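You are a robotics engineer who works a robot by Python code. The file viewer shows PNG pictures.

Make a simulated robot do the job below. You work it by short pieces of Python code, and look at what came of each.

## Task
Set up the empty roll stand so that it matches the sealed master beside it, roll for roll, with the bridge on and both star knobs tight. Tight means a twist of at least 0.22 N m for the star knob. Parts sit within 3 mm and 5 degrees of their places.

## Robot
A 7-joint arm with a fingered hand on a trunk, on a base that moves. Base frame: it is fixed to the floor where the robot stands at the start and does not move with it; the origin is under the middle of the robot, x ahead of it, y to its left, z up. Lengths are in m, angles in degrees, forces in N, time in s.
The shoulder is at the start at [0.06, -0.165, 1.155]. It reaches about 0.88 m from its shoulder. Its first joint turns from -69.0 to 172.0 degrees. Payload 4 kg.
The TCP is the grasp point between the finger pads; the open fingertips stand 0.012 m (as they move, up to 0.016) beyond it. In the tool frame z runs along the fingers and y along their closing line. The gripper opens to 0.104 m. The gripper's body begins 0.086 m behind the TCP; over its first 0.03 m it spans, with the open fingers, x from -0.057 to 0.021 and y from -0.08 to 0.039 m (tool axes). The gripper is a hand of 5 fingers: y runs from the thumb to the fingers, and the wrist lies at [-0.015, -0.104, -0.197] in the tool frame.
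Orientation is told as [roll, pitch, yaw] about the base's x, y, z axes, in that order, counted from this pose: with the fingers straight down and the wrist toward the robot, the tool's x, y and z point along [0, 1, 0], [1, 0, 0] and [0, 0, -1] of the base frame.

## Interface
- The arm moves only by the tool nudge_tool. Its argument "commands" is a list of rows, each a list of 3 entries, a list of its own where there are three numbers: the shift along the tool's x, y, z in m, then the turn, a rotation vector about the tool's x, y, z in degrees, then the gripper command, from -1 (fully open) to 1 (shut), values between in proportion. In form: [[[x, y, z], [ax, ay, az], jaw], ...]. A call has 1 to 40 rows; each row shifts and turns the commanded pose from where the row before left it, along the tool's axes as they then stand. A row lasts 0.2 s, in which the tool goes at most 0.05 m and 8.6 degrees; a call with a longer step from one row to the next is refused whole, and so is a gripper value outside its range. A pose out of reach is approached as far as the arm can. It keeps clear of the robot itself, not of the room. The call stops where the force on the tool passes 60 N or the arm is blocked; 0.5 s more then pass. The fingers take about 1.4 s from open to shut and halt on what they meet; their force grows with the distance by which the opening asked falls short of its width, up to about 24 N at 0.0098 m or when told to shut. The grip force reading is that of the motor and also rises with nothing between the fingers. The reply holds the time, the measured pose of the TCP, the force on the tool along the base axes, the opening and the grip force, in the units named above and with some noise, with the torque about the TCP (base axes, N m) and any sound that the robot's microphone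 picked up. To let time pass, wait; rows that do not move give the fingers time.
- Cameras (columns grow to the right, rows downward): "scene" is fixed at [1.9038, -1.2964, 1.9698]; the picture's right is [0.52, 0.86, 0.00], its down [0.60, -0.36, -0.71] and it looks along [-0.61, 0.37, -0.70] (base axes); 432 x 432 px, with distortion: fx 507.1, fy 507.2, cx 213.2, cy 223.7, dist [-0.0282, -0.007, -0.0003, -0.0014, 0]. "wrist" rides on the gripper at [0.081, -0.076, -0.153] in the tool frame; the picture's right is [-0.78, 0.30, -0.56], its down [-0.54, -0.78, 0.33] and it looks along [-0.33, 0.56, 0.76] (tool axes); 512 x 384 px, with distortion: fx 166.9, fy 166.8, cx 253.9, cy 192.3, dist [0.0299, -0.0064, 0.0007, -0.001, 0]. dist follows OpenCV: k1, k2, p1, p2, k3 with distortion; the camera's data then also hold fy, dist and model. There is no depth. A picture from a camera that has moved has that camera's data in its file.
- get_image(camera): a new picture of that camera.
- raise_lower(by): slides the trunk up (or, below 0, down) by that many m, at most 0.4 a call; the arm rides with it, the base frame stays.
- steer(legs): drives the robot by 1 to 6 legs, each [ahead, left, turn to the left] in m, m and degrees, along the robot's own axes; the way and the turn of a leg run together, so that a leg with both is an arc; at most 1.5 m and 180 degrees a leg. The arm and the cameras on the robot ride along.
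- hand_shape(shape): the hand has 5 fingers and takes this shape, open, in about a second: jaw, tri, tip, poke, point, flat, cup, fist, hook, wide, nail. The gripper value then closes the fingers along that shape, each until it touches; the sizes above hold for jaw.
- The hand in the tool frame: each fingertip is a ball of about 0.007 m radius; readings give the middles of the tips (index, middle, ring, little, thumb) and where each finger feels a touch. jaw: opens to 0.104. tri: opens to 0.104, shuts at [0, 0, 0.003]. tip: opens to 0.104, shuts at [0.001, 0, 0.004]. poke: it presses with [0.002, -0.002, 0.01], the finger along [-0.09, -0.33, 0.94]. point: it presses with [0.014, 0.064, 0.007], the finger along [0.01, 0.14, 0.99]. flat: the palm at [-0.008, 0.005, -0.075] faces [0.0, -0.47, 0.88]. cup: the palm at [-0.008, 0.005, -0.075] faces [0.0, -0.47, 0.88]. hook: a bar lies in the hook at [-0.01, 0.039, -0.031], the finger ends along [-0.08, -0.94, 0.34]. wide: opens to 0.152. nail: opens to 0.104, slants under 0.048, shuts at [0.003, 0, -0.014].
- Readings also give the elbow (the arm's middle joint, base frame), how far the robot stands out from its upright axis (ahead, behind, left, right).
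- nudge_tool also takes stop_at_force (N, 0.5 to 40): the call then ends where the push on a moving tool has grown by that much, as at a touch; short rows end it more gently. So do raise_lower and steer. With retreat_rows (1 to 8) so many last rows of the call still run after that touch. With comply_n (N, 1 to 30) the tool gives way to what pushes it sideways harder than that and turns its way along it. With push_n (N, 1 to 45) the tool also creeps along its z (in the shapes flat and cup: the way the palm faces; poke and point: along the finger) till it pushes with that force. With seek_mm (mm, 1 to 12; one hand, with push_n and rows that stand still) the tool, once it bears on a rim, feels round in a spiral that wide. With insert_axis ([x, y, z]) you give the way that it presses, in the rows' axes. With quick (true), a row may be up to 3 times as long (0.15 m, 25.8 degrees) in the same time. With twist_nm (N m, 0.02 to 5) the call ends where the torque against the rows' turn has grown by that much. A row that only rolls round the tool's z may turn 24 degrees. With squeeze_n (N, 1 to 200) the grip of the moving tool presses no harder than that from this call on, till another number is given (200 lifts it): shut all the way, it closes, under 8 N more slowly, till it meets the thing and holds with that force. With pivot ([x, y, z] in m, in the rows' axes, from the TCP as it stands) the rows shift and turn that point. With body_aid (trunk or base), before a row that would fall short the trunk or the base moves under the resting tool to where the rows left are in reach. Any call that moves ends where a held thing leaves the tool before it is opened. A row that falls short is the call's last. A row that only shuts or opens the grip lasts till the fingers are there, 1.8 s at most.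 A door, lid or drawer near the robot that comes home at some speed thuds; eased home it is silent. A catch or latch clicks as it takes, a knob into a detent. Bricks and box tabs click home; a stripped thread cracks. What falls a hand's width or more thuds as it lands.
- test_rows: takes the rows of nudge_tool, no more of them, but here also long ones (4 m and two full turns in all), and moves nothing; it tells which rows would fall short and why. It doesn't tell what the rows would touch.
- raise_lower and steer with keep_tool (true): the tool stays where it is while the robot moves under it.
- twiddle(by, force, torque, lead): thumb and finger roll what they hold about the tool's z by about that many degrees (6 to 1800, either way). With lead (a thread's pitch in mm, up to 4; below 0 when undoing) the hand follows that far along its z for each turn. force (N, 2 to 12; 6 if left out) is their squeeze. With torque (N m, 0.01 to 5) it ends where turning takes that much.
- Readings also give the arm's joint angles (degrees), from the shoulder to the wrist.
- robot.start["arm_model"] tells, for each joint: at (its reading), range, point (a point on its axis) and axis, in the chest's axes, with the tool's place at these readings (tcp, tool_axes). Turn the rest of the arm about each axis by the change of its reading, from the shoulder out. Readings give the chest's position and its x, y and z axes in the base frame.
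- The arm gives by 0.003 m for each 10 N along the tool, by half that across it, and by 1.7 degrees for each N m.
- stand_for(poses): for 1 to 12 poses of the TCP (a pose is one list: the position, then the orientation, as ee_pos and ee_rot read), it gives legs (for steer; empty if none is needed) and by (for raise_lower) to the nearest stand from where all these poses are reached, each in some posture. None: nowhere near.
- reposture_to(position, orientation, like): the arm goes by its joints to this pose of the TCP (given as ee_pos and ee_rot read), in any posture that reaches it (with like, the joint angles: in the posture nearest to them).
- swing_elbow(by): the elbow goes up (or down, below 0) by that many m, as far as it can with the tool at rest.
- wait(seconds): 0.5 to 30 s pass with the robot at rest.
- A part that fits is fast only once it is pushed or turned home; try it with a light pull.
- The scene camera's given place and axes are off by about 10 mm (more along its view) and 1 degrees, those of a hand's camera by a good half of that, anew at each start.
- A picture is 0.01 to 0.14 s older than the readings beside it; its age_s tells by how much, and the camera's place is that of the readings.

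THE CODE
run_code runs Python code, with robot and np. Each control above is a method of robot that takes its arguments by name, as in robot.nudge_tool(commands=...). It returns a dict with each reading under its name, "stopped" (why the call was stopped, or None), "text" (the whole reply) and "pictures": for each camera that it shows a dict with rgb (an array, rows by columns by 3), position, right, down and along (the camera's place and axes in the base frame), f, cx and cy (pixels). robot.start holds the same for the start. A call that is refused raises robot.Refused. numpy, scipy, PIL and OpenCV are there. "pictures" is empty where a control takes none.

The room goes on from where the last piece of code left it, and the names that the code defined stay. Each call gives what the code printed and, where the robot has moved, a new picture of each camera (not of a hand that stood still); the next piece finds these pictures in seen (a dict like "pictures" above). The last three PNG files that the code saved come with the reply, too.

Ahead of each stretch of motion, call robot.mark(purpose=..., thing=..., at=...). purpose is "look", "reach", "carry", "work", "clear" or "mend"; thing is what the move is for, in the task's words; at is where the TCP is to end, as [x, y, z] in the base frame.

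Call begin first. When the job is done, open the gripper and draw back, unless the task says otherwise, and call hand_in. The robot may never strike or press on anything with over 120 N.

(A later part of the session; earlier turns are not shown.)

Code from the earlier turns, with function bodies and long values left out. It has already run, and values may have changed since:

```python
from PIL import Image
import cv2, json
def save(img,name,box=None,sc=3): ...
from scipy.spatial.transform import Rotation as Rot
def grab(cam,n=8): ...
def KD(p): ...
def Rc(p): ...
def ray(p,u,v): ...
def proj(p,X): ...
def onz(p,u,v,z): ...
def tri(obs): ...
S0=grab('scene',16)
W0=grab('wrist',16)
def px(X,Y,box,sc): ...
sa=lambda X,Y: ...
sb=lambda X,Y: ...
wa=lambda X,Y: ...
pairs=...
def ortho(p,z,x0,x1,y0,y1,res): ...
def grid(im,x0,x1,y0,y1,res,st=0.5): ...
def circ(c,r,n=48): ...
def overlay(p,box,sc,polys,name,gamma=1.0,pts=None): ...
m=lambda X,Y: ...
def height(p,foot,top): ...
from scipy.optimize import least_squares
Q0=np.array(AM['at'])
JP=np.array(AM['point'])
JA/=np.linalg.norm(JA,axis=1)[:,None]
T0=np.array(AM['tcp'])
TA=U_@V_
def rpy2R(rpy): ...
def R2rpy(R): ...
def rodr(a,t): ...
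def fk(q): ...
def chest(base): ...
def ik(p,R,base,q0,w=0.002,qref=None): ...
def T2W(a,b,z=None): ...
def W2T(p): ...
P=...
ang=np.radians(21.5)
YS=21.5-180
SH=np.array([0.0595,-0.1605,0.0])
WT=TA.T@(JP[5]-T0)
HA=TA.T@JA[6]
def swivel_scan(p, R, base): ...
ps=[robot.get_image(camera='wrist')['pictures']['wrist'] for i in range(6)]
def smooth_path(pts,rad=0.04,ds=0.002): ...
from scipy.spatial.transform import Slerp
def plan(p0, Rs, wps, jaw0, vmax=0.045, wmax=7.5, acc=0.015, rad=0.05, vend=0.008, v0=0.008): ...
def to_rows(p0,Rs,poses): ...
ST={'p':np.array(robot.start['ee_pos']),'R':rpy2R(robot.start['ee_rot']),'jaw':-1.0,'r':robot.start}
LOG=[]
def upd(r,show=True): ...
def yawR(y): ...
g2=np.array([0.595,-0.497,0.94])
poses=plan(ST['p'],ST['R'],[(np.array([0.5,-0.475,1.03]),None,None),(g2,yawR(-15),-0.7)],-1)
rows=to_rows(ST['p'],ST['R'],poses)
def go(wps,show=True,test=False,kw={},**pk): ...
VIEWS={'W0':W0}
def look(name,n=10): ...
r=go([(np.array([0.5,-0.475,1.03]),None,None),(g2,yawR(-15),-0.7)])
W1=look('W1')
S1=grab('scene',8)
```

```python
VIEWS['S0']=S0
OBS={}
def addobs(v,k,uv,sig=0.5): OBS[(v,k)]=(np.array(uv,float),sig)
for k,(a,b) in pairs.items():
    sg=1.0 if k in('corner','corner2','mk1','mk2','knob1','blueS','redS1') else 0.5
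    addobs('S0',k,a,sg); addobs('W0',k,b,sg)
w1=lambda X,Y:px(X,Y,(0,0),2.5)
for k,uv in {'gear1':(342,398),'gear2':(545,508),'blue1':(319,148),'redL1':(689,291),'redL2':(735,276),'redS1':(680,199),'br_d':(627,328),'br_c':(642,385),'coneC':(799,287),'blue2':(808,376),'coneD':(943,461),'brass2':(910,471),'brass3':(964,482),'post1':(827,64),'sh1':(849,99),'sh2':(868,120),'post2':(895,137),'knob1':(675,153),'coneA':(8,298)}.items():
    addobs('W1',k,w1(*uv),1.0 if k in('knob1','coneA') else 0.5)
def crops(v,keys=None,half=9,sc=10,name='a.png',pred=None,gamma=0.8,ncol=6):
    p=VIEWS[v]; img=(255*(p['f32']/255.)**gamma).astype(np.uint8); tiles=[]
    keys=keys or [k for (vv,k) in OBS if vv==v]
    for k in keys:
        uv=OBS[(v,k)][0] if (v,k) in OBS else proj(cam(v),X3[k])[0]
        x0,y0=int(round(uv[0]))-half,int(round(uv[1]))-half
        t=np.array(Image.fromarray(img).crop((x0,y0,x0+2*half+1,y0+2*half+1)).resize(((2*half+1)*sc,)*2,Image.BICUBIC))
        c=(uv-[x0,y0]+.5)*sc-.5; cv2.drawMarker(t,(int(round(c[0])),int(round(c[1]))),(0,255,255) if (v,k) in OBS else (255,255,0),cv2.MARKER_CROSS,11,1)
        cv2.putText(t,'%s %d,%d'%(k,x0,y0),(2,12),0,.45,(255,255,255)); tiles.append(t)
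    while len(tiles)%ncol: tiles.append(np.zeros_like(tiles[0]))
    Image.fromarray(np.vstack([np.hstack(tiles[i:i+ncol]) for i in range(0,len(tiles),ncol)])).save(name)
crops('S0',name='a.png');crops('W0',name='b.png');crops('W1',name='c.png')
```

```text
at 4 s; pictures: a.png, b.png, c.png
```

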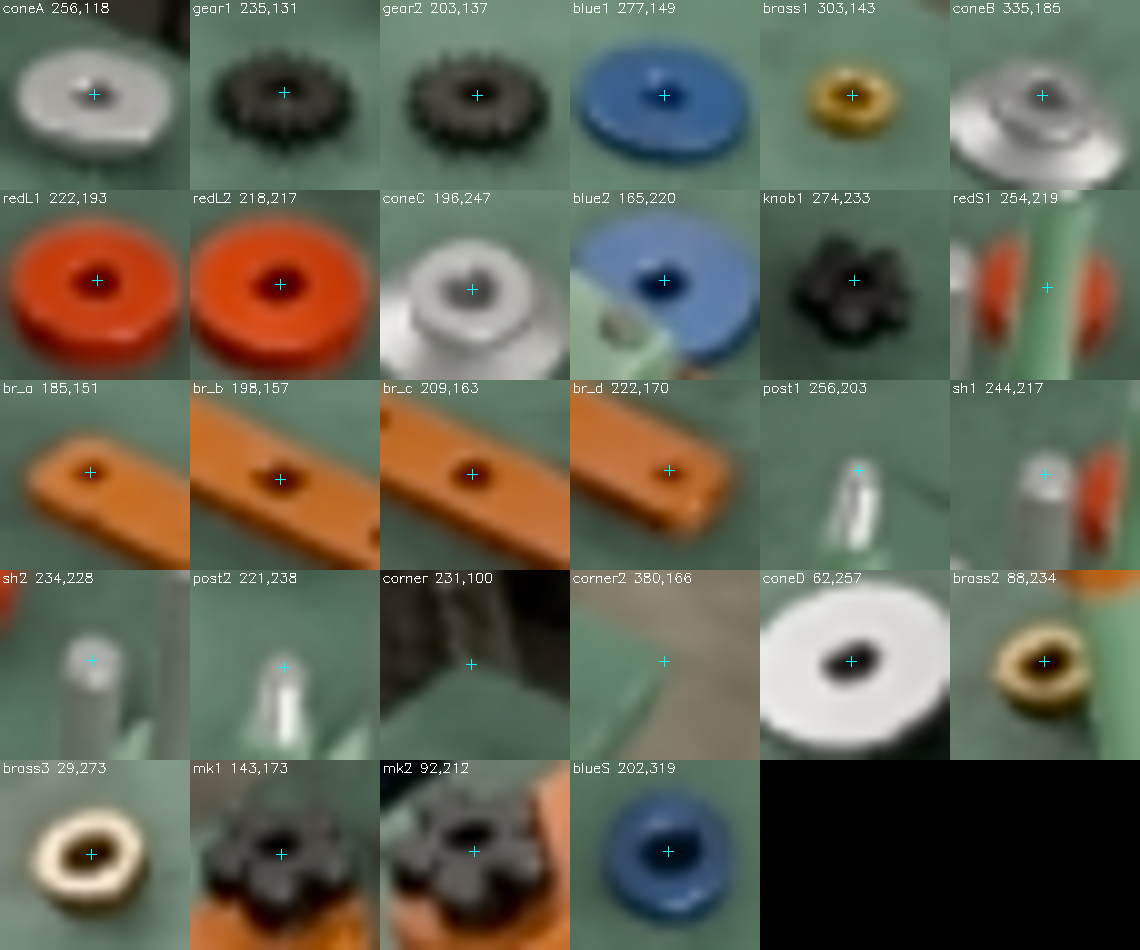

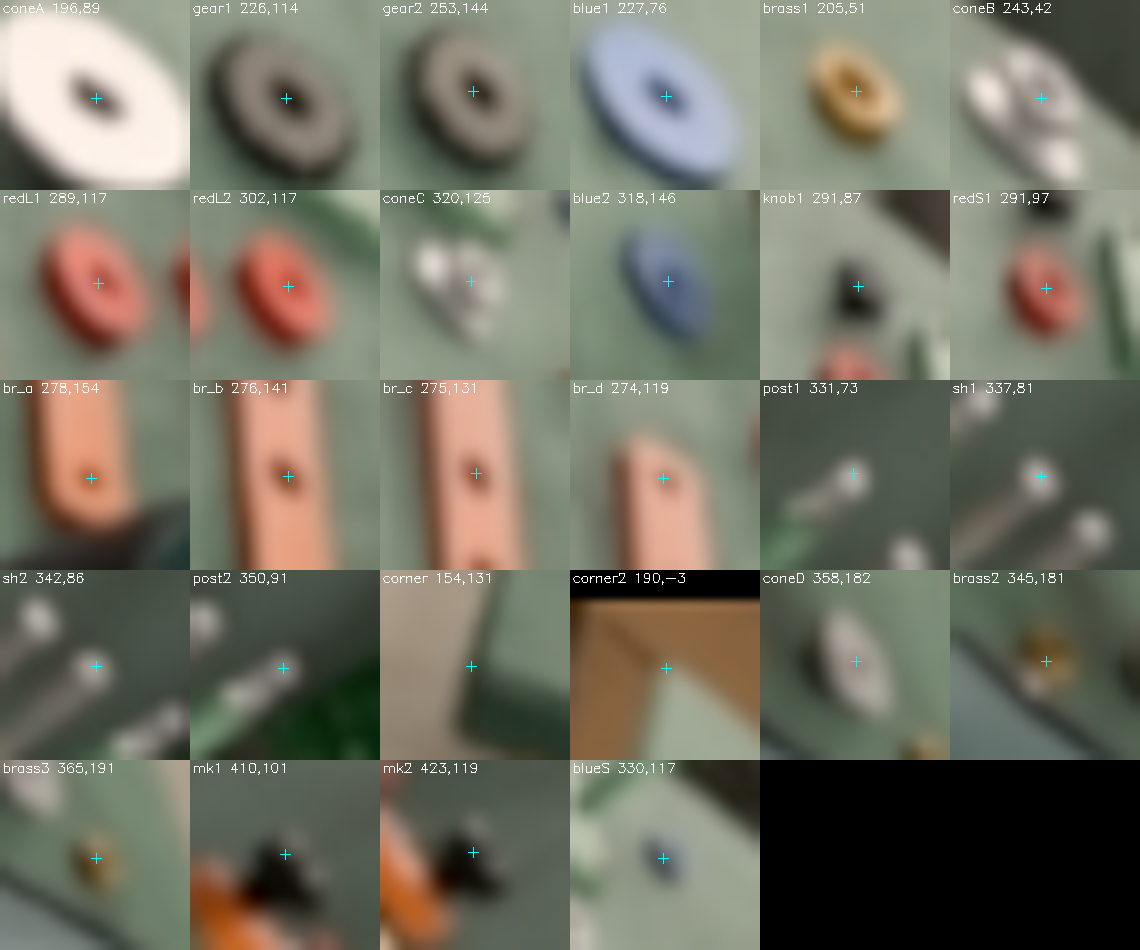

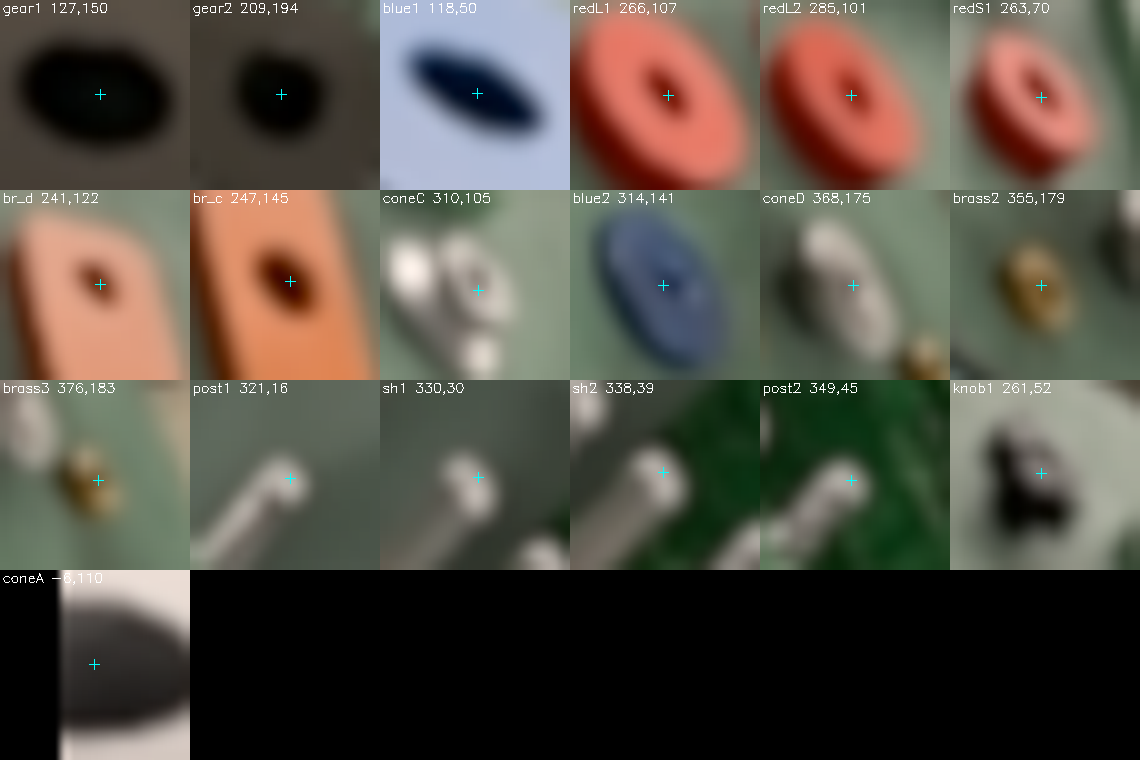

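```python
addobs('S0','mk1',px(281-190,846-760,(143,173),10),0.7); addobs('S0','mk2',px(470-380,834-760,(92,212),10),0.7)
addobs('W1','gear1',px(95,94,(127,150),10),0.4); addobs('W1','blue1',px(475-380,91,(118,50),10),0.4)
addobs('W1','br_c',px(286-190,283-190,(247,145),10),0.4); addobs('W1','br_d',px(97,283-190,(241,122),10),0.4)
addobs('W1','coneC',px(476-380,280-190,(310,105),10),0.6); addobs('W1','redS1',px(1038-950,92,(263,70),10),0.5)
del OBS[('W1','coneA')]
PAR={'w':np.zeros(6),'s':np.zeros(6),'v':{}}
def applyd(p,d):
    q=dict(p); R=Rc(p); q['position']=p['position']+R@d[:3]; R2=R@Rot.from_rotvec(d[3:]).as_matrix()
    q['right'],q['down'],q['along']=R2.T; return q
def cam(v,par=None):
    par=par or PAR; p=VIEWS[v] if isinstance(v,str) else v
    if p['f']>400: return applyd(p,par['s'])
    q=applyd(p,par['w'])
    if isinstance(v,str) and v in par['v']: q=applyd(q,par['v'][v])
    return q
EQZ=[('gear1','gear2'),('blue1','blue2'),('redL1','redL2'),('br_a','br_b'),('br_b','br_c'),('br_c','br_d'),('post1','post2'),('sh1','sh2'),('mk1','mk2'),('coneA','coneB'),('coneB','coneC'),('coneA','coneD'),('corner','corner2')]
X3={}; EXTRA=[]
def ba(verbose=True,vs_t=0.0005,vs_r=0.12):
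    keys=sorted({k for v,k in OBS if sum(1 for vv,kk in OBS if kk==k)>=2}); wv=sorted({v for v,k in OBS if v[0]!='S'})
    for k in keys:
        if k not in X3: X3[k]=tri([(cam(v),*OBS[(v,kk)][0]) for v,kk in OBS if kk==k])[0]
    x0=np.r_[PAR['w'],PAR['s'],np.concatenate([PAR['v'].get(v,np.zeros(6)) for v in wv]),np.concatenate([X3[k] for k in keys])]
    byv={v:[k for k in keys if (v,k) in OBS] for v in {v for v,k in OBS}}
    def un(x):
        par={'w':x[:6],'s':x[6:12],'v':{v:x[12+6*i:18+6*i] for i,v in enumerate(wv)}}; o=12+6*len(wv)
        return par,{k:x[o+3*i:o+3*i+3] for i,k in enumerate(keys)}
    def f(x):
        par,X=un(x); res=[]
        for v,ks in byv.items():
            if not ks: continue
            e=(proj(cam(v,par),[X[k] for k in ks])-[OBS[(v,k)][0] for k in ks])/np.array([OBS[(v,k)][1] for k in ks])[:,None]
            e=e.ravel(); res.append(np.sign(e)*np.sqrt(2*4*(np.sqrt(1+e*e/4)-1)))
        res+=[par['w']/np.r_[[.005]*3,[np.radians(.6)]*3],par['s']/np.r_[.01,.01,.02,[np.radians(1)]*3]]
        res+=[par['v'][v]/np.r_[[vs_t]*3,[np.radians(vs_r)]*3] for v in wv]
        res.append([(X[a][2]-X[b][2])/0.0005 for a,b in EQZ if a in X and b in X])
        for g in EXTRA: res.append(np.atleast_1d(g(par,X)))
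        return np.concatenate(res)
    s=least_squares(f,x0,x_scale=0.01,max_nfev=25); par,X=un(s.x); PAR.update(par); X3.update(X)
    sd=np.sqrt(np.diag(np.linalg.inv(s.jac.T@s.jac))); sp,sX=un(sd)
    print('cost',2*s.cost,'n',len(s.fun)-len(s.x)); print('w',par['w'][:3]*1e3,np.degrees(par['w'][3:]),'+-',sp['w'][:3]*1e3,np.degrees(sp['w'][3:])); print('s',par['s'][:3]*1e3,np.degrees(par['s'][3:]))
    if verbose:
        for k in keys: print(k,X[k],np.round(sX[k]*1e3,1),' '.join('%s:%.1f'%(v,np.linalg.norm(proj(cam(v),X[k])[0]-OBS[(v,k)][0])) for v in byv if (v,k) in OBS))
    return sX
sX=ba()
def toolpt(p,x): return p['tcp']+p['R']@np.array(x)
def sphere(p,c,r):
    d=c-p['position'];d/=np.linalg.norm(d);a=np.cross(d,[0.1,0.2,1]);a/=np.linalg.norm(a);b=np.cross(d,a);t=np.linspace(0,2*np.pi,30)[:,None]
    return c+r*(np.cos(t)*a+np.sin(t)*b)
c=cam('W1'); overlay(c,(190,160,310,300),8,[sphere(c,toolpt(W1,t),.007) for t in W1['read']['fingertips']]+[circ(X3['gear2'],.027)],'a.png',0.7)
```

```text
cost 20.57823433209451 n 77
w [-0.917  -0.3184 -1.9922] [0.2998 0.3841 0.1792] +- [4.6093 4.5201 4.4502] [0.2201 0.1766 0.2368]
s [ 0.592   2.9384 14.5315] [-0.5661  1.5786 -0.1759]
blue1 [ 0.8367 -0.291   0.8544] [5.4 5.  5.3] W1:0.1 W0:0.3 S0:0.2
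blue2 [ 0.9371 -0.8002  0.8543] [5.1 4.5 5.4] W1:0.4 W0:0.2 S0:0.1
blueS [ 1.2945 -0.89    0.853 ] [7.3 5.9 7.3] W0:0.0 S0:0.0
br_a [ 0.6815 -0.581   0.8573] [4.9 4.4 5.4] W0:0.3 S0:0.3
br_b [ 0.7365 -0.5607  0.8573] [5.  4.5 5.3] W0:0.1 S0:0.1
br_c [ 0.7798 -0.5423  0.8572] [4.8 4.3 5.3] W1:0.2 W0:0.3 S0:0.2
br_d [ 0.834  -0.5215  0.8572] [5.  4.4 5.3] W1:0.1 W0:0.2 S0:0.3
brass1 [ 0.8576 -0.1908  0.8561] [6.  5.5 5.6] W0:0.0 S0:0.1
brass2 [ 0.8733 -1.0227  0.8553] [5.  4.6 5.5] W1:0.6 W0:0.7 S0:0.1
brass3 [ 0.9265 -1.2189  0.8565] [5.4 5.1 5.6] W1:0.2 W0:0.3 S0:0.0
coneA [ 0.6576 -0.254   0.8667] [5.3 5.  5.4] W0:0.1 S0:0.2
coneB [ 1.0945 -0.2569  0.8666] [6.5 5.7 5.4] W0:0.4 S0:0.2
coneC [ 1.0897 -0.7849  0.8665] [5.7 4.8 5.4] W1:0.3 W0:0.6 S0:0.1
coneD [ 0.9269 -1.1228  0.8668] [5.2 4.9 5.4] W1:0.1 W0:0.3 S0:0.1
corner [ 0.4764 -0.2455  0.8424] [5.4 5.2 6.1] W0:0.2 S0:0.4
corner2 [ 1.0814 -0.0221  0.8424] [7.6 6.9 6.1] W0:0.5 S0:0.7
gear1 [ 0.6714 -0.3584  0.8554] [4.8 4.7 5.5] W1:0.0 W0:0.2 S0:0.1
gear2 [ 0.645  -0.4794  0.8554] [4.6 4.3 5.5] W1:0.1 W0:0.3 S0:0.1
knob1 [ 1.1578 -0.5555  0.8638] [6.7 5.4 5.9] W1:0.4 W0:0.6 S0:0.0
mk1 [ 1.0571 -0.9138  1.179 ] [6.4 4.8 5.7] W0:1.0 S0:0.3
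mk2 [ 1.1128 -1.0672  1.1791] [6.5 5.  5.7] W0:0.5 S0:0.1
post1 [ 1.153  -0.6348  1.0217] [6.1 4.9 5.4] W1:0.2 W0:0.2 S0:0.1
post2 [ 1.2113 -0.7881  1.0217] [6.2 5.  5.4] W1:0.2 W0:0.3 S0:0.3
redL1 [ 0.9314 -0.5886  0.8606] [5.3 4.5 5.4] W1:0.1 W0:0.1 S0:0.1
redL2 [ 1.0152 -0.6611  0.8606] [5.5 4.6 5.4] W1:0.1 W0:0.2 S0:0.1
redS1 [ 1.081  -0.5696  0.8605] [6.4 5.  5.6] W1:0.1 W0:0.2 S0:0.3
sh1 [ 1.1751 -0.69    1.015 ] [6.2 5.  5.4] W1:0.1 W0:0.1 S0:0.0
sh2 [ 1.1927 -0.7349  1.0149] [6.2 5.  5.4] W1:0.2 W0:0.3 S0:0.1
at 4 s; pictures: a.png
```

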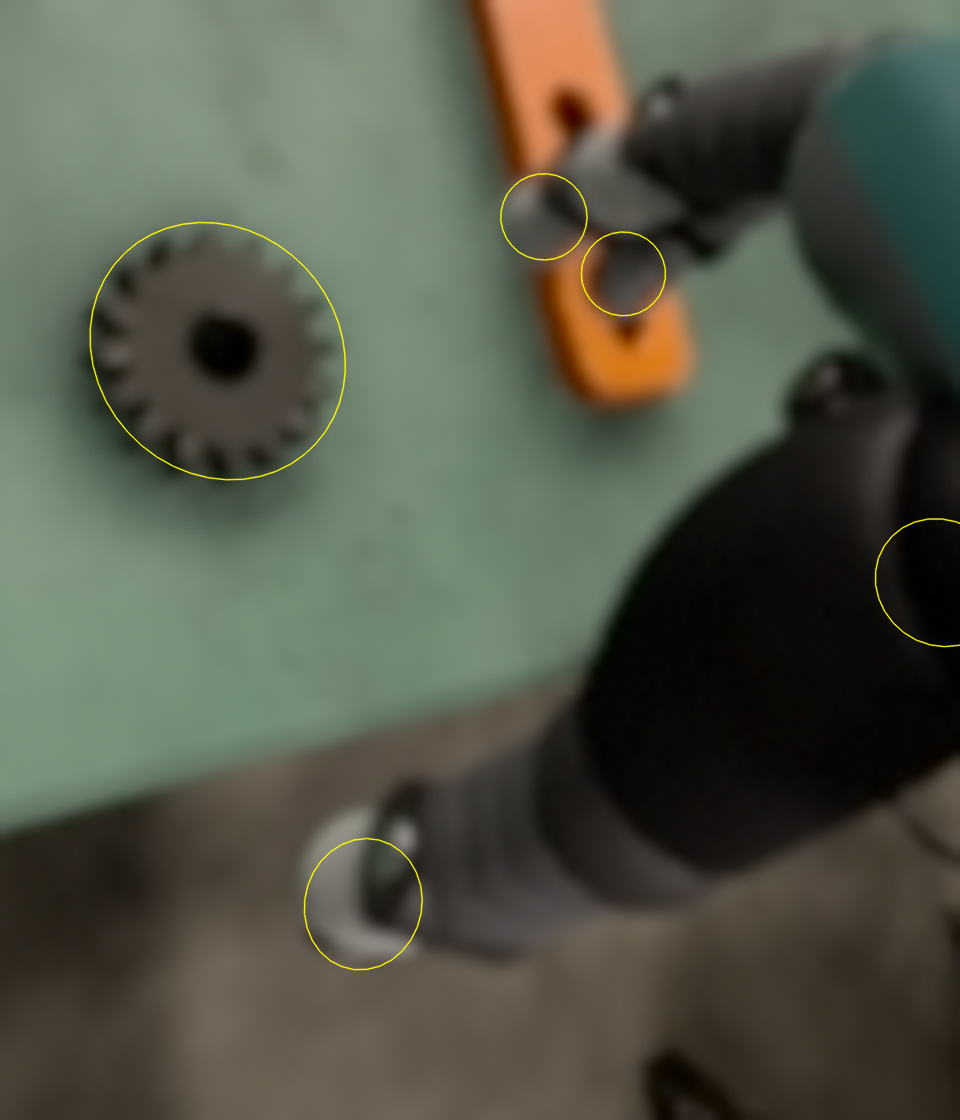

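```python
ft=np.array(W1['read']['fingertips'])
TIPOBS=[('W1',ft[4],px(365,884,(190,160),8),1.0),('W1',ft[0],px(542,202,(190,160),8),1.5),('W1',ft[1],px(625,260,(190,160),8),1.5)]
def g_tips(par,X):
    return np.concatenate([(proj(applyd(VIEWS[v],par['w']),toolpt(VIEWS[v],t))[0]-uv)/s for v,t,uv,s in TIPOBS])
EXTRA.append(g_tips); sX=ba(False); g=X3['gear2']; print(g,sX['gear2'],X3['corner'])
jawfor=lambda w:1-w/0.052
def line(dz,n,jaw=None,d=None):
    v=ST['R'].T@(np.array([0,0,dz]) if d is None else np.array(d)); j=ST['jaw'] if jaw is None else jaw
    return [[[float(a/n) for a in v],[0,0,0],float(j)] for i in range(n)]
robot.mark(purpose='reach',thing='gear',at=[float(g[0]),float(g[1]),0.856])
r=go([(np.array([g[0],g[1],0.915]),yawR(-15),None),(np.array([g[0],g[1],0.872]),yawR(-15),jawfor(0.076))])
W2=look('W2'); c=cam('W2'); print(r['fingertips'])
overlay(c,(190,160,310,300),8,[sphere(c,toolpt(W2,t),.007) for t in W2['read']['fingertips']]+[circ(X3['gear2'],.027),circ(X3['gear2'],.007)],'a.png',0.7)
```

```text
cost 20.836854354075257 n 83
w [-1.0597  1.5697 -2.0618] [0.3116 0.3663 0.1464] +- [0.9267 1.3303 2.6179] [0.2148 0.1661 0.211 ]
s [ 0.5204  2.5604 16.7073] [-0.5588  1.5463 -0.199 ]
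[ 0.6432 -0.4798  0.8548] [0.0016 0.0018 0.0033] [ 0.4746 -0.2461  0.8418]
t 5.2 stop None p [0.6441, -0.4811, 0.8722] [-0.2, -0.4, -15.1] F [0.9, -0.2, 5.4] M [-0.09, -0.17, 0.02] w 0.075 g 0.0 
   q [-65.2, 126.1, 27.9, 68.3, 103.6, -23.9, 27.3] elb [0.2587, -0.4319, 1.2248] {'touch': [None, [-0.0051, 0.0452, 0.0118], None, None, None], "joints allow a turn about the tool's z of": [50.0, 0.0]}
[[0.0096, 0.0452, 0.0037], [-0.0089, 0.0453, 0.004], [-0.026, -0.0068, -0.0548], [-0.0362, -0.0086, -0.0617], [0.0007, -0.0454, 0.0024]]
at 5 s; pictures: scene, wrist, a.png
```

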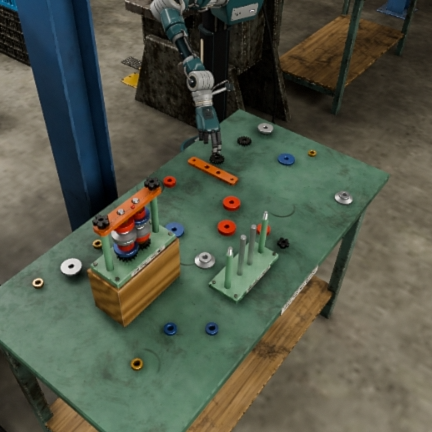

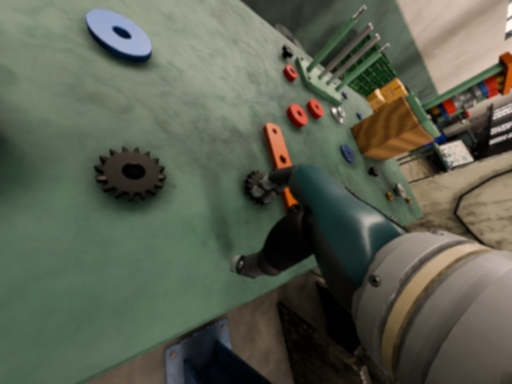

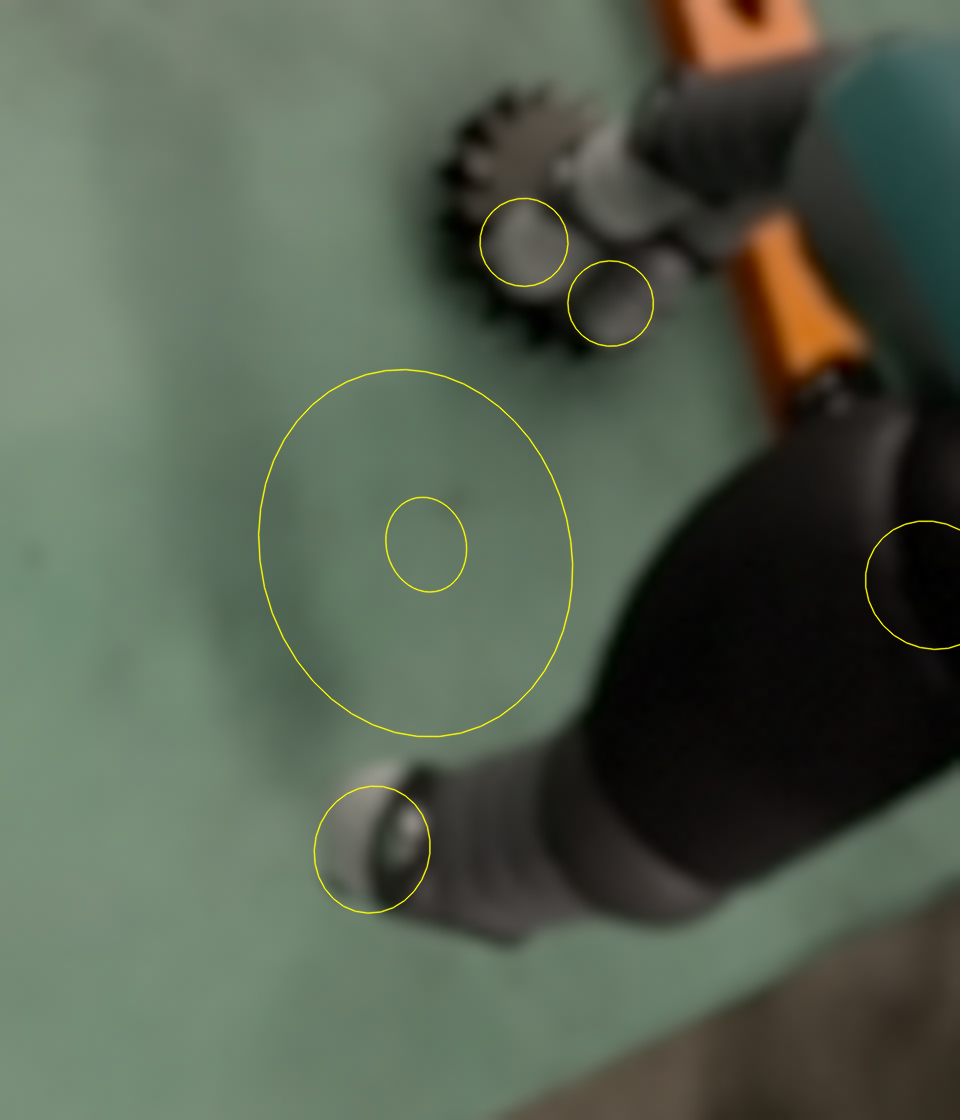

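```python
S2=grab('scene',8); VIEWS['S2']=S2
save(S2['rgb'],'a.png',(160,90,280,200),8); save(S1['rgb'],'b.png',(160,90,280,200),8)
pp=plan(W1['tcp'],W1['R'],[(np.array([g[0],g[1],0.915]),yawR(-15),None),(np.array([g[0],g[1],0.872]),yawR(-15),jawfor(0.076))],-0.7)
for a in pp: print(a[0],R2rpy(a[1]),a[2])
print(to_rows(W1['tcp'],W1['R'],pp)); print(r['text'])
c=cam('W2')
overlay(c,(60,0,460,300),3,[X3[k][None] for k in X3],'c.png',0.8)
```

```text
[ 0.6052 -0.4919  0.9371] [  0.2324  -0.155  -14.9999] -0.6710235786454243
[ 0.622  -0.4866  0.9256] [  0.1067  -0.0711 -14.9999] -0.6170927752476401
[ 0.6389 -0.4812  0.9038] [  0.   0. -15.] -0.5444456862908215
[ 0.6432 -0.4798  0.8833] [  0.   0. -15.] -0.49051488289303735
[ 0.6432 -0.4798  0.872 ] [  0.   0. -15.] -0.4615384615384617
[[[0.00531, 0.00834, 0.00555], [0.045, -0.068, 0.0], -0.671], [[0.00947, 0.01486, 0.01155], [0.084, -0.126, 0.0], -0.617], [[0.00953, 0.01493, 0.0219], [0.071, -0.107, 0.0], -0.544], [[0.00243, 0.0038, 0.02045], [0.0, 0.0, 0.0], -0.491], [[0.0, 1e-05, 0.01134], [0.0, 0.0, 0.0], -0.462]]
clock: 5.2
ee_pos: [0.6441, -0.4811, 0.8722]
ee_rot: [-0.2, -0.4, -15.1]
wrist_force: [0.9, -0.2, 5.4]
wrist_torque: [-0.09, -0.17, 0.02]
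gripper_width: 0.075
grasp_force: 0.0
shape: tri
fingertips: [[0.0096, 0.0452, 0.0037], [-0.0089, 0.0453, 0.004], [-0.026, -0.0068, -0.0548], [-0.0362, -0.0086, -0.0617], [0.0007, -0.0454, 0.0024]]
touch: [-, [-0.0051, 0.0452, 0.0118], -, -, -]
joint angles: [-65.2, 126.1, 27.9, 68.3, 103.6, -23.9, 27.3]
elbow: [0.2587, -0.4319, 1.2248]
joints allow a turn about the tool's z of: [50.0, 0.0]
trunk travel left (down, up): [-0.65, 0.26]
robot x, y, heading: [0.0019, 0.0004, 0.1]
stands out: [0.715, 0.24, 0.24, 0.548]
chest position: [0.0018, -0.005, 1.1528]
chest axes: [[1.0, -0.0001, -0.002], [0.0001, 1.0, 0.0035], [0.002, -0.0035, 1.0]]
at 5 s; pictures: a.png, b.png, c.png
```

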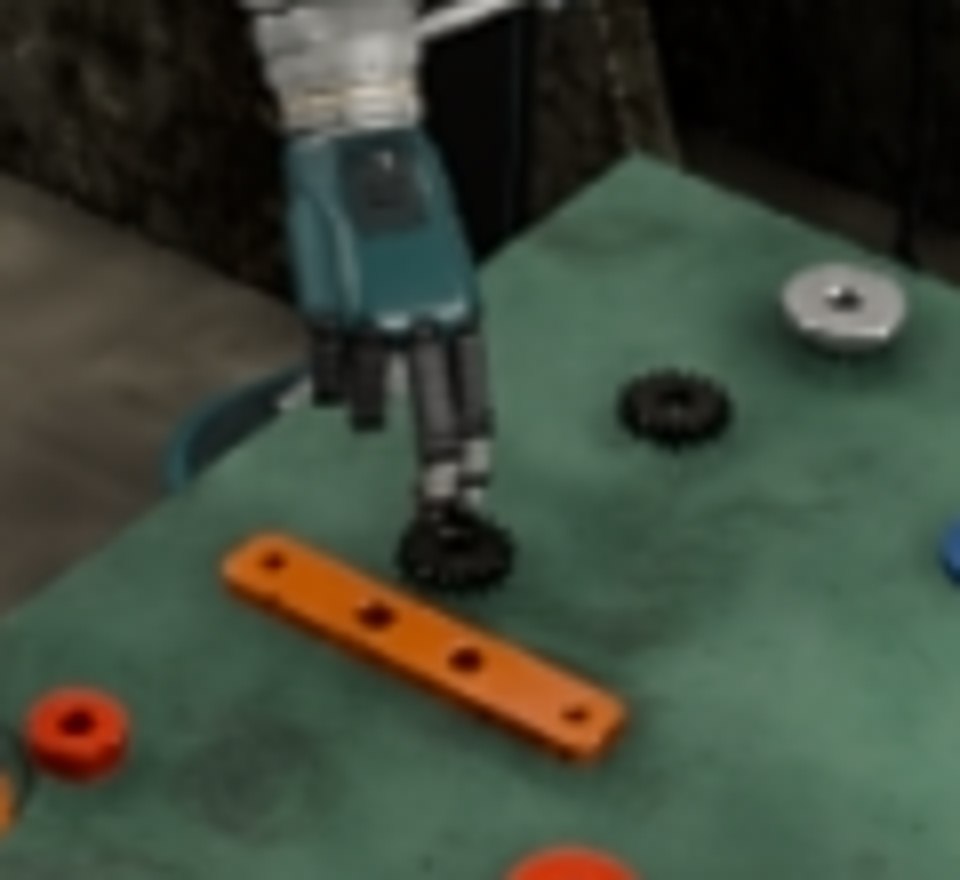

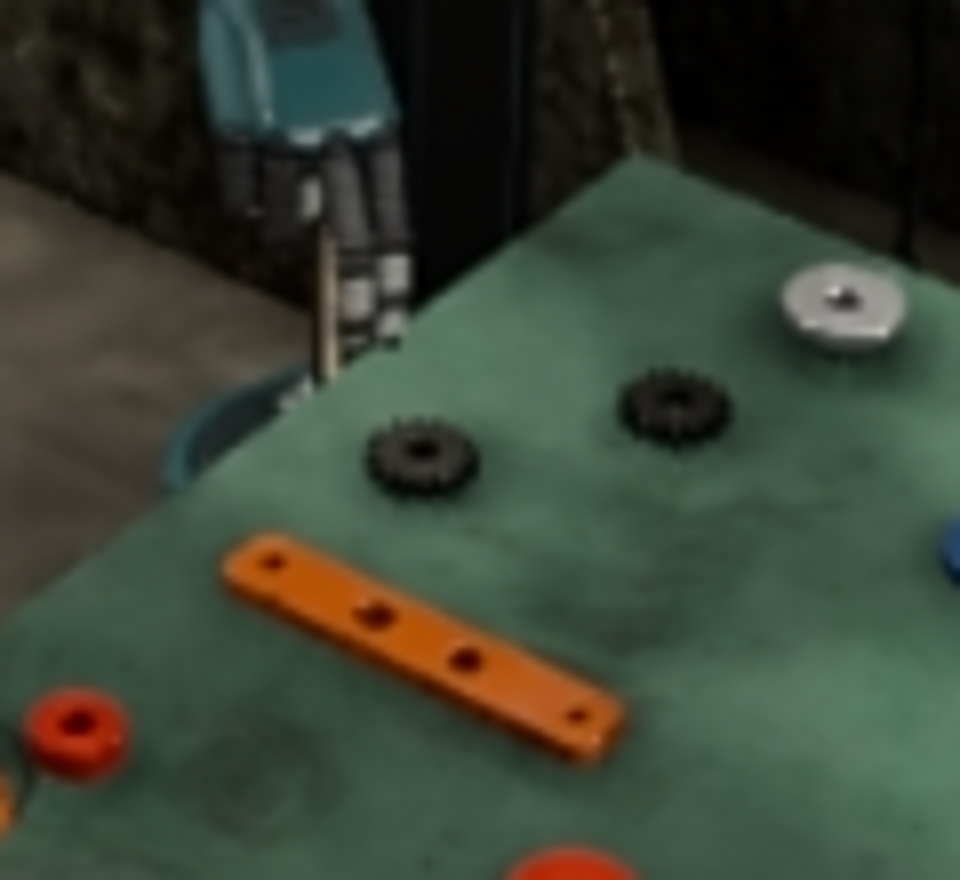

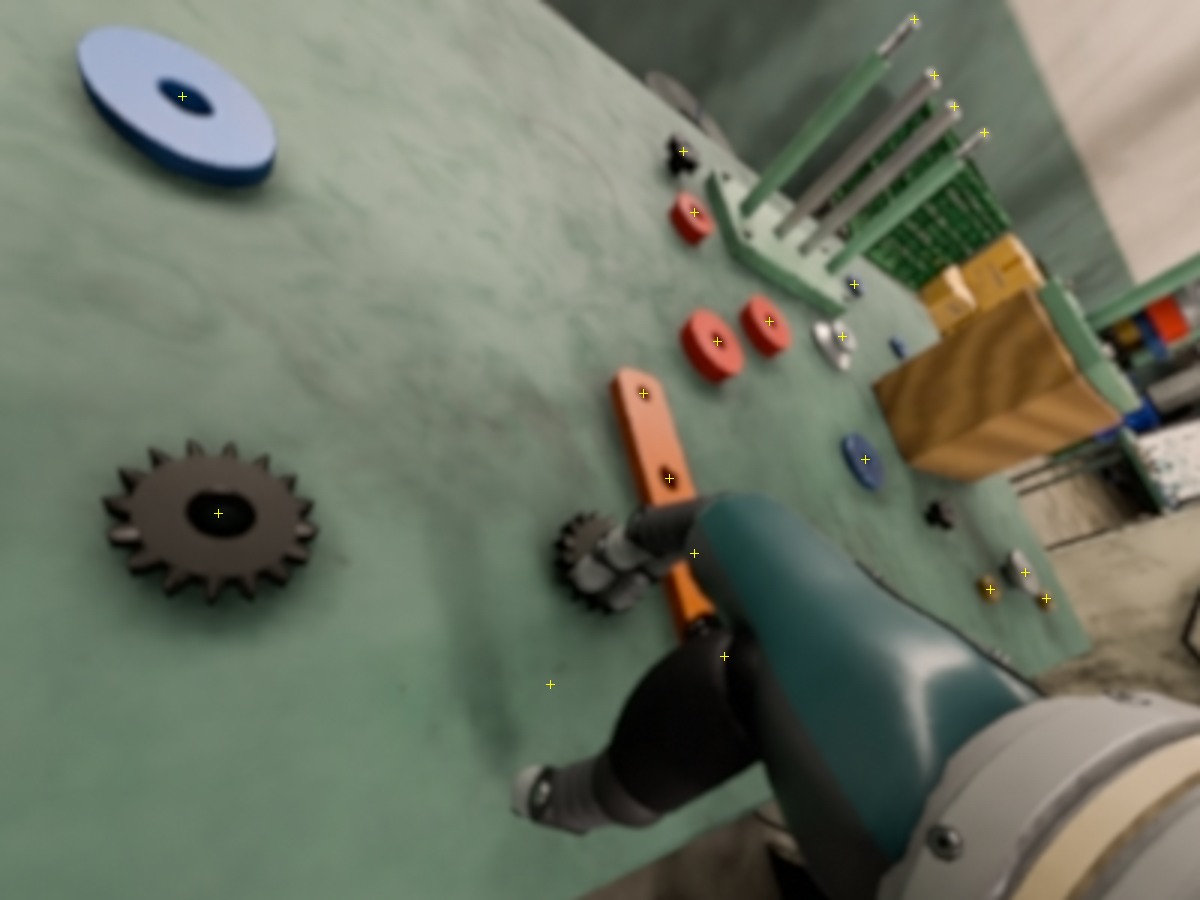

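```python
c=cam('W2')
addobs('W2','gear1',px(221,513,(60,0),3),0.4); addobs('W2','blue1',px(186,97,(60,0),3),0.4)
for k in('redL1','redL2','br_c','br_d','post1','post2','sh1','sh2','coneC','redS1','blue2'): addobs('W2',k,proj(c,X3[k])[0])
crops('W2',name='a.png')
gn=onz(cam('S0'),*px(456,546,(160,90),8),0.8555); print(gn, onz(cam('S0'),*px(422,451,(160,90),8),0.8555))
overlay(c,(220,150,310,230),10,[circ(gn,.027),circ(gn-[0,0,.012],.027)],'b.png',0.6)
overlay(cam(S2),(195,135,245,175),18,[circ(gn,.027),circ(X3['gear1'],.027)]+[(sphere(cam(S2),toolpt(W2,t),.007),(0,255,255)) for t in W2['read']['fingertips']],'c.png',0.6)
for yw in(-15,-30):
    go([(ST['p']+[0,0,0.02],None,None),(np.array([gn[0],gn[1],0.895]),yawR(yw),None),(np.array([gn[0],gn[1],0.857]),None,None)],test=True)
```

```text
[ 0.71   -0.5043  0.8555] [ 0.6435 -0.4803  0.8555]
5 would fall short: row 3, 4, 5 (row 3: joint 1, 5 at its end (1 is at the shoulder); short by 0.021 m and 0.0 degrees; another posture of the arm reaches the last pose; with body_aid the robot looks for a place from which the rows are in reach)
fingertips at the last pose, as now bent (base frame): [[0.755, -0.507, 0.852], [0.752, -0.524, 0.853], [0.696, -0.526, 0.911], [0.692, -0.537, 0.918], [0.664, -0.492, 0.853]]
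5 would fall short: row 3, 4, 5 (row 3: joint 1 at its end (1 is at the shoulder); short by 0.016 m and 3.0 degrees; another posture of the arm reaches the last pose; with body_aid the robot looks for a place from which the rows are in reach)
fingertips at the last pose, as now bent (base frame): [[0.752, -0.519, 0.852], [0.745, -0.534, 0.853], [0.691, -0.522, 0.911], [0.684, -0.531, 0.918], [0.669, -0.481, 0.853]]
at 5 s; pictures: scene, wrist, a.png, b.png, c.png
```

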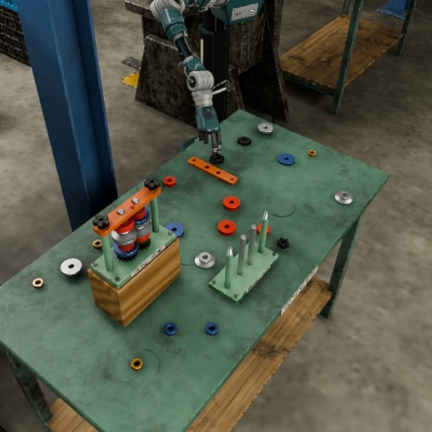

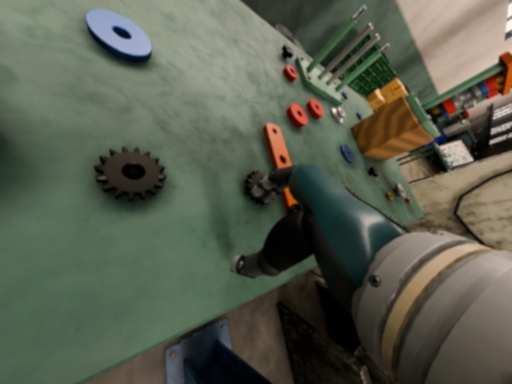

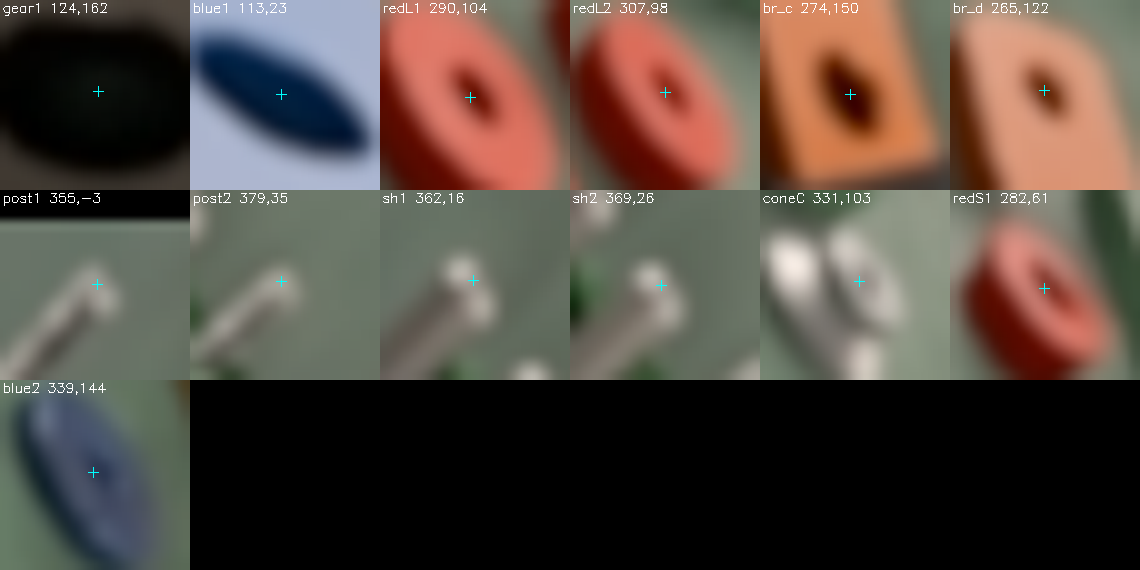

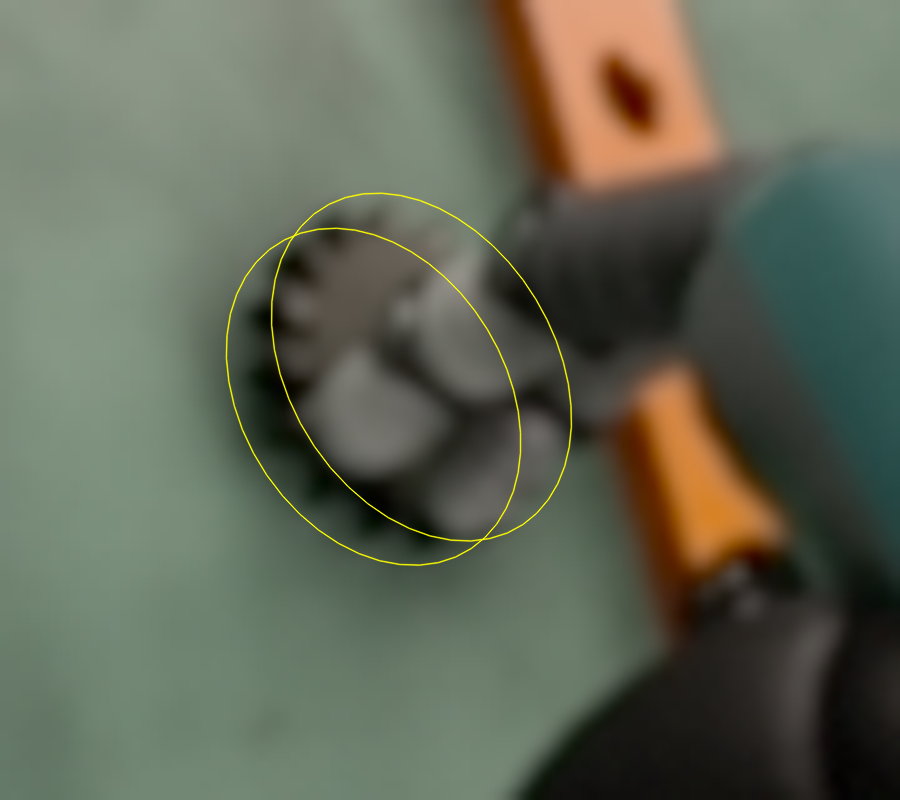

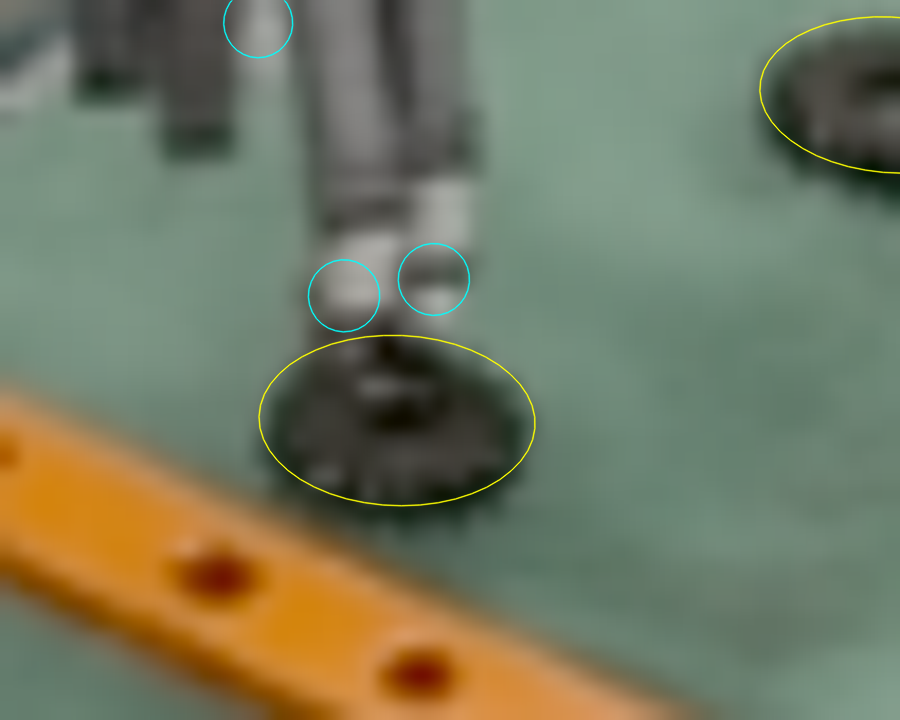

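```python
def jac(q):
    p,R,pts=fk(q); Rr=np.eye(3); J=np.zeros((6,7))
    for i in range(7):
        a=Rr@JA[i]; J[:3,i]=np.cross(a,p-pts[i]); J[3:,i]=a; Rr=Rr@rodr(JA[i],np.radians(q[i]-Q0[i]))
    return p,R,J
def track(q,poses,base,W=np.ones(7)):
    c,Rb=chest(base); q=np.array(q,float); out=[]
    for p,R,*_ in poses:
        pl=Rb.T@(p-c);Rl=Rb.T@R
        for it in range(30):
            a,b,J=jac(q); e=np.r_[pl-a,Rot.from_matrix(Rl@b.T).as_rotvec()]
            if np.linalg.norm(e)<1e-4: break
            Wi=np.diag(1/W); dq=Wi@J.T@np.linalg.solve(J@Wi@J.T+1e-5*np.eye(6),e); dq*=min(1,0.03/np.abs(dq).max()); q=q+np.degrees(dq)
        out.append(q.copy())
    return out
base=(0,-0.004,0,1.154)
pp=plan(W0['tcp'],W0['R'],[(np.array([0.5,-0.475,1.03]),None,None),(g2,yawR(-15),-0.7)],-1)
for q in track(Q0,pp,base): print(np.round(q),fk(q)[2][3]+[0,0,1.154])
print()
def family(p,R,base,n=24):
    # all postures by swivel angle (0 = elbow straight down, 90 = outward)
    c,Rb=chest(base); pl=Rb.T@(np.array(p)-c); Rl=Rb.T@R; Wp=pl+Rl@WT; u=(Wp-SH)/np.linalg.norm(Wp-SH)
    dn=np.array([0,0,-1.]);dn-=u*(u@dn);dn/=np.linalg.norm(dn); rt=np.cross(dn,u); out=[]; q=np.array([20,30,0,60,90,-60,0.])
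    for s in np.arange(0,121,15):
        v=np.cos(np.radians(s))*dn+np.sin(np.radians(s))*rt; nrm=np.cross(u,v)
        def f(q):
            a,b,pts=fk(q); E=pts[3]-SH; Ep=E-u*(u@E)
            return np.r_[a-pl,0.3*Rot.from_matrix(b@Rl.T).as_rotvec(),0.1*np.arctan2(Ep@nrm,Ep@v)]
        r_=least_squares(f,q,x_scale=50); q=r_.x; out.append((s,q.copy(),np.linalg.norm(r_.fun),Rb@fk(q)[2][3]+c))
    return out
for s,q,e,E in family([0.707,-0.503,0.86],yawR(-15),base): print(s,np.round(q),round(e,4),E)
```

```text
[ -19.   59.   67.  127.   80. -105.    8.] [ 0.0144 -0.4624  1.0035]
[ -19.   62.   62.  123.   78. -101.   10.] [ 0.0208 -0.4696  1.0169]
[-19.  67.  55. 118.  76. -94.  12.] [ 0.0319 -0.4801  1.0403]
[-18.  73.  48. 112.  75. -86.  14.] [ 0.0458 -0.4906  1.072 ]
[-19.  81.  39. 105.  76. -76.  17.] [ 0.062  -0.4987  1.1148]
[-22.  91.  32.  98.  81. -64.  21.] [ 0.082  -0.5001  1.1663]
[-31. 101.  28.  92.  85. -52.  23.] [ 0.111  -0.4928  1.2083]
[-41. 108.  28.  86.  89. -43.  25.] [ 0.1455 -0.4814  1.2294]
[-47. 112.  29.  81.  93. -38.  26.] [ 0.1716 -0.4719  1.2351]
[-51. 114.  30.  78.  94. -36.  26.] [ 0.1852 -0.4665  1.2355]

0 [ 60.  27.  15.  36.  11. -64. -18.] 0.0 [ 0.3289 -0.3263  1.0232]
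15 [ 59.  32.   1.  36.  23. -63. -13.] 0.0 [ 0.3183 -0.3446  1.026 ]
30 [ 60.  36. -14.  36.  35. -61.  -8.] 0.0 [ 0.3092 -0.3622  1.034 ]
45 [ 62.  40. -29.  36.  47. -57.  -4.] 0.0 [ 0.3021 -0.3778  1.0468]
60 [ 66.  44. -46.  36.  59. -54.  -0.] 0.0 [ 0.2976 -0.3903  1.0636]
75 [ 71.  46. -64.  36.  71. -49.   2.] 0.0 [ 0.2959 -0.399   1.0831]
90 [ 77.  48. -83.  36.  85. -45.   4.] 0.0 [ 0.2972 -0.4031  1.1041]
105 [  84.   48. -102.   36.   99.  -40.    3.] 0.0 [ 0.3014 -0.4024  1.1251]
120 [  90.   46. -121.   36.  115.  -36.    1.] 0.0 [ 0.3082 -0.397   1.1447]
at 5 s; pictures: none, as the robot has not moved
```

```python
robot.mark(purpose='mend',thing='gear',at=[0.707,-0.503,0.895])
r=go([(np.array([0.637,-0.50,0.897]),yawR(-15),None)],rad=0.01) if False else go([(ST['p']+[0,0,0.012],None,None),(np.array([0.637,-0.50,0.897]),yawR(-15),None)],rad=0.01)
r=upd(robot.steer(legs=[[0.07,0,0]])); print(r['text'])
W3=look('W3'); c=cam('W3')
overlay(c,(180,160,300,300),8,[sphere(c,toolpt(W3,t),.007) for t in W3['read']['fingertips']]+[circ(gn,.026),circ(gn,.007)],'a.png',0.7)
overlay(c,(60,0,460,300),3,[X3[k][None] for k in X3],'c.png',0.8)
```

```text
t 7.1 stop None p [0.6355, -0.5003, 0.8955] [-0.1, 0.5, -14.9] F [0.6, 0.5, 0.3] M [0.02, 0.01, 0.05] w 0.075 g 0.0 
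   q [-62.5, 122.8, 30.3, 67.7, 106.1, -28.8, 20.5] elb [0.2413, -0.4449, 1.2269] {"joints allow a turn about the tool's z of": [60.0, 0.0]}
t 8.7 stop None p [0.7061, -0.4997, 0.8956] [-0.1, 0.5, -15.0] F [-0.1, 0.3, -0.1] M [0.01, 0.02, 0.0] w 0.075 g 0.0 
   q [-62.7, 123.0, 30.4, 67.5, 106.3, -28.9, 20.5] elb [0.3099, -0.4421, 1.2272] {}
clock: 8.7
ee_pos: [0.7061, -0.4997, 0.8956]
ee_rot: [-0.1, 0.5, -15.0]
wrist_force: [-0.1, 0.3, -0.1]
wrist_torque: [0.01, 0.02, 0.0]
gripper_width: 0.075
grasp_force: 0.0
shape: tri
fingertips: [[0.0096, 0.0452, 0.0037], [-0.0082, 0.0448, 0.0032], [-0.026, -0.0068, -0.0548], [-0.0362, -0.0086, -0.0617], [-0.0003, -0.046, 0.0035]]
joint angles: [-62.7, 123.0, 30.4, 67.5, 106.3, -28.9, 20.5]
elbow: [0.3099, -0.4421, 1.2272]
trunk travel left (down, up): [-0.648, 0.262]
robot x, y, heading: [0.0635, -0.0006, 0.3]
stands out: [0.707, 0.24, 0.24, 0.567]
chest position: [0.073, -0.0054, 1.1534]
chest axes: [[1.0, 0.0001, -0.0031], [-0.0001, 1.0, 0.004], [0.0031, -0.004, 1.0]]
Traceback (most recent call last):
  File "code17", line 7, in <module>
    overlay(c,(60,0,460,300),3,[X3[k][None] for k in X3],'c.png',0.8)
    ~~~~~~~^^^^^^^^^^^^^^^^^^^^^^^^^^^^^^^^^^^^^^^^^^^^^^^^^^^^^^^^^^
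  File "code6", line 11, in overlay
    if len(uv)==1: cv2.drawMarker(im,tuple(int(round(a)) for a in uv[0]),col,cv2.MARKER_CROSS,9,1)
                   ~~~~~~~~~~~~~~^^^^^^^^^^^^^^^^^^^^^^^^^^^^^^^^^^^^^^^^^^^^^^^^^^^^^^^^^^^^^^^^^
cv2.error: OpenCV(4.12.0) :-1: error: (-5:Bad argument) in function 'drawMarker'
> Overload resolution failed:
>  - Can't parse 'position'. Sequence item with index 0 has a wrong type
>  - Can't parse 'position'. Sequence item with index 0 has a wrong type
at 9 s; pictures: scene, wrist, a.png
```

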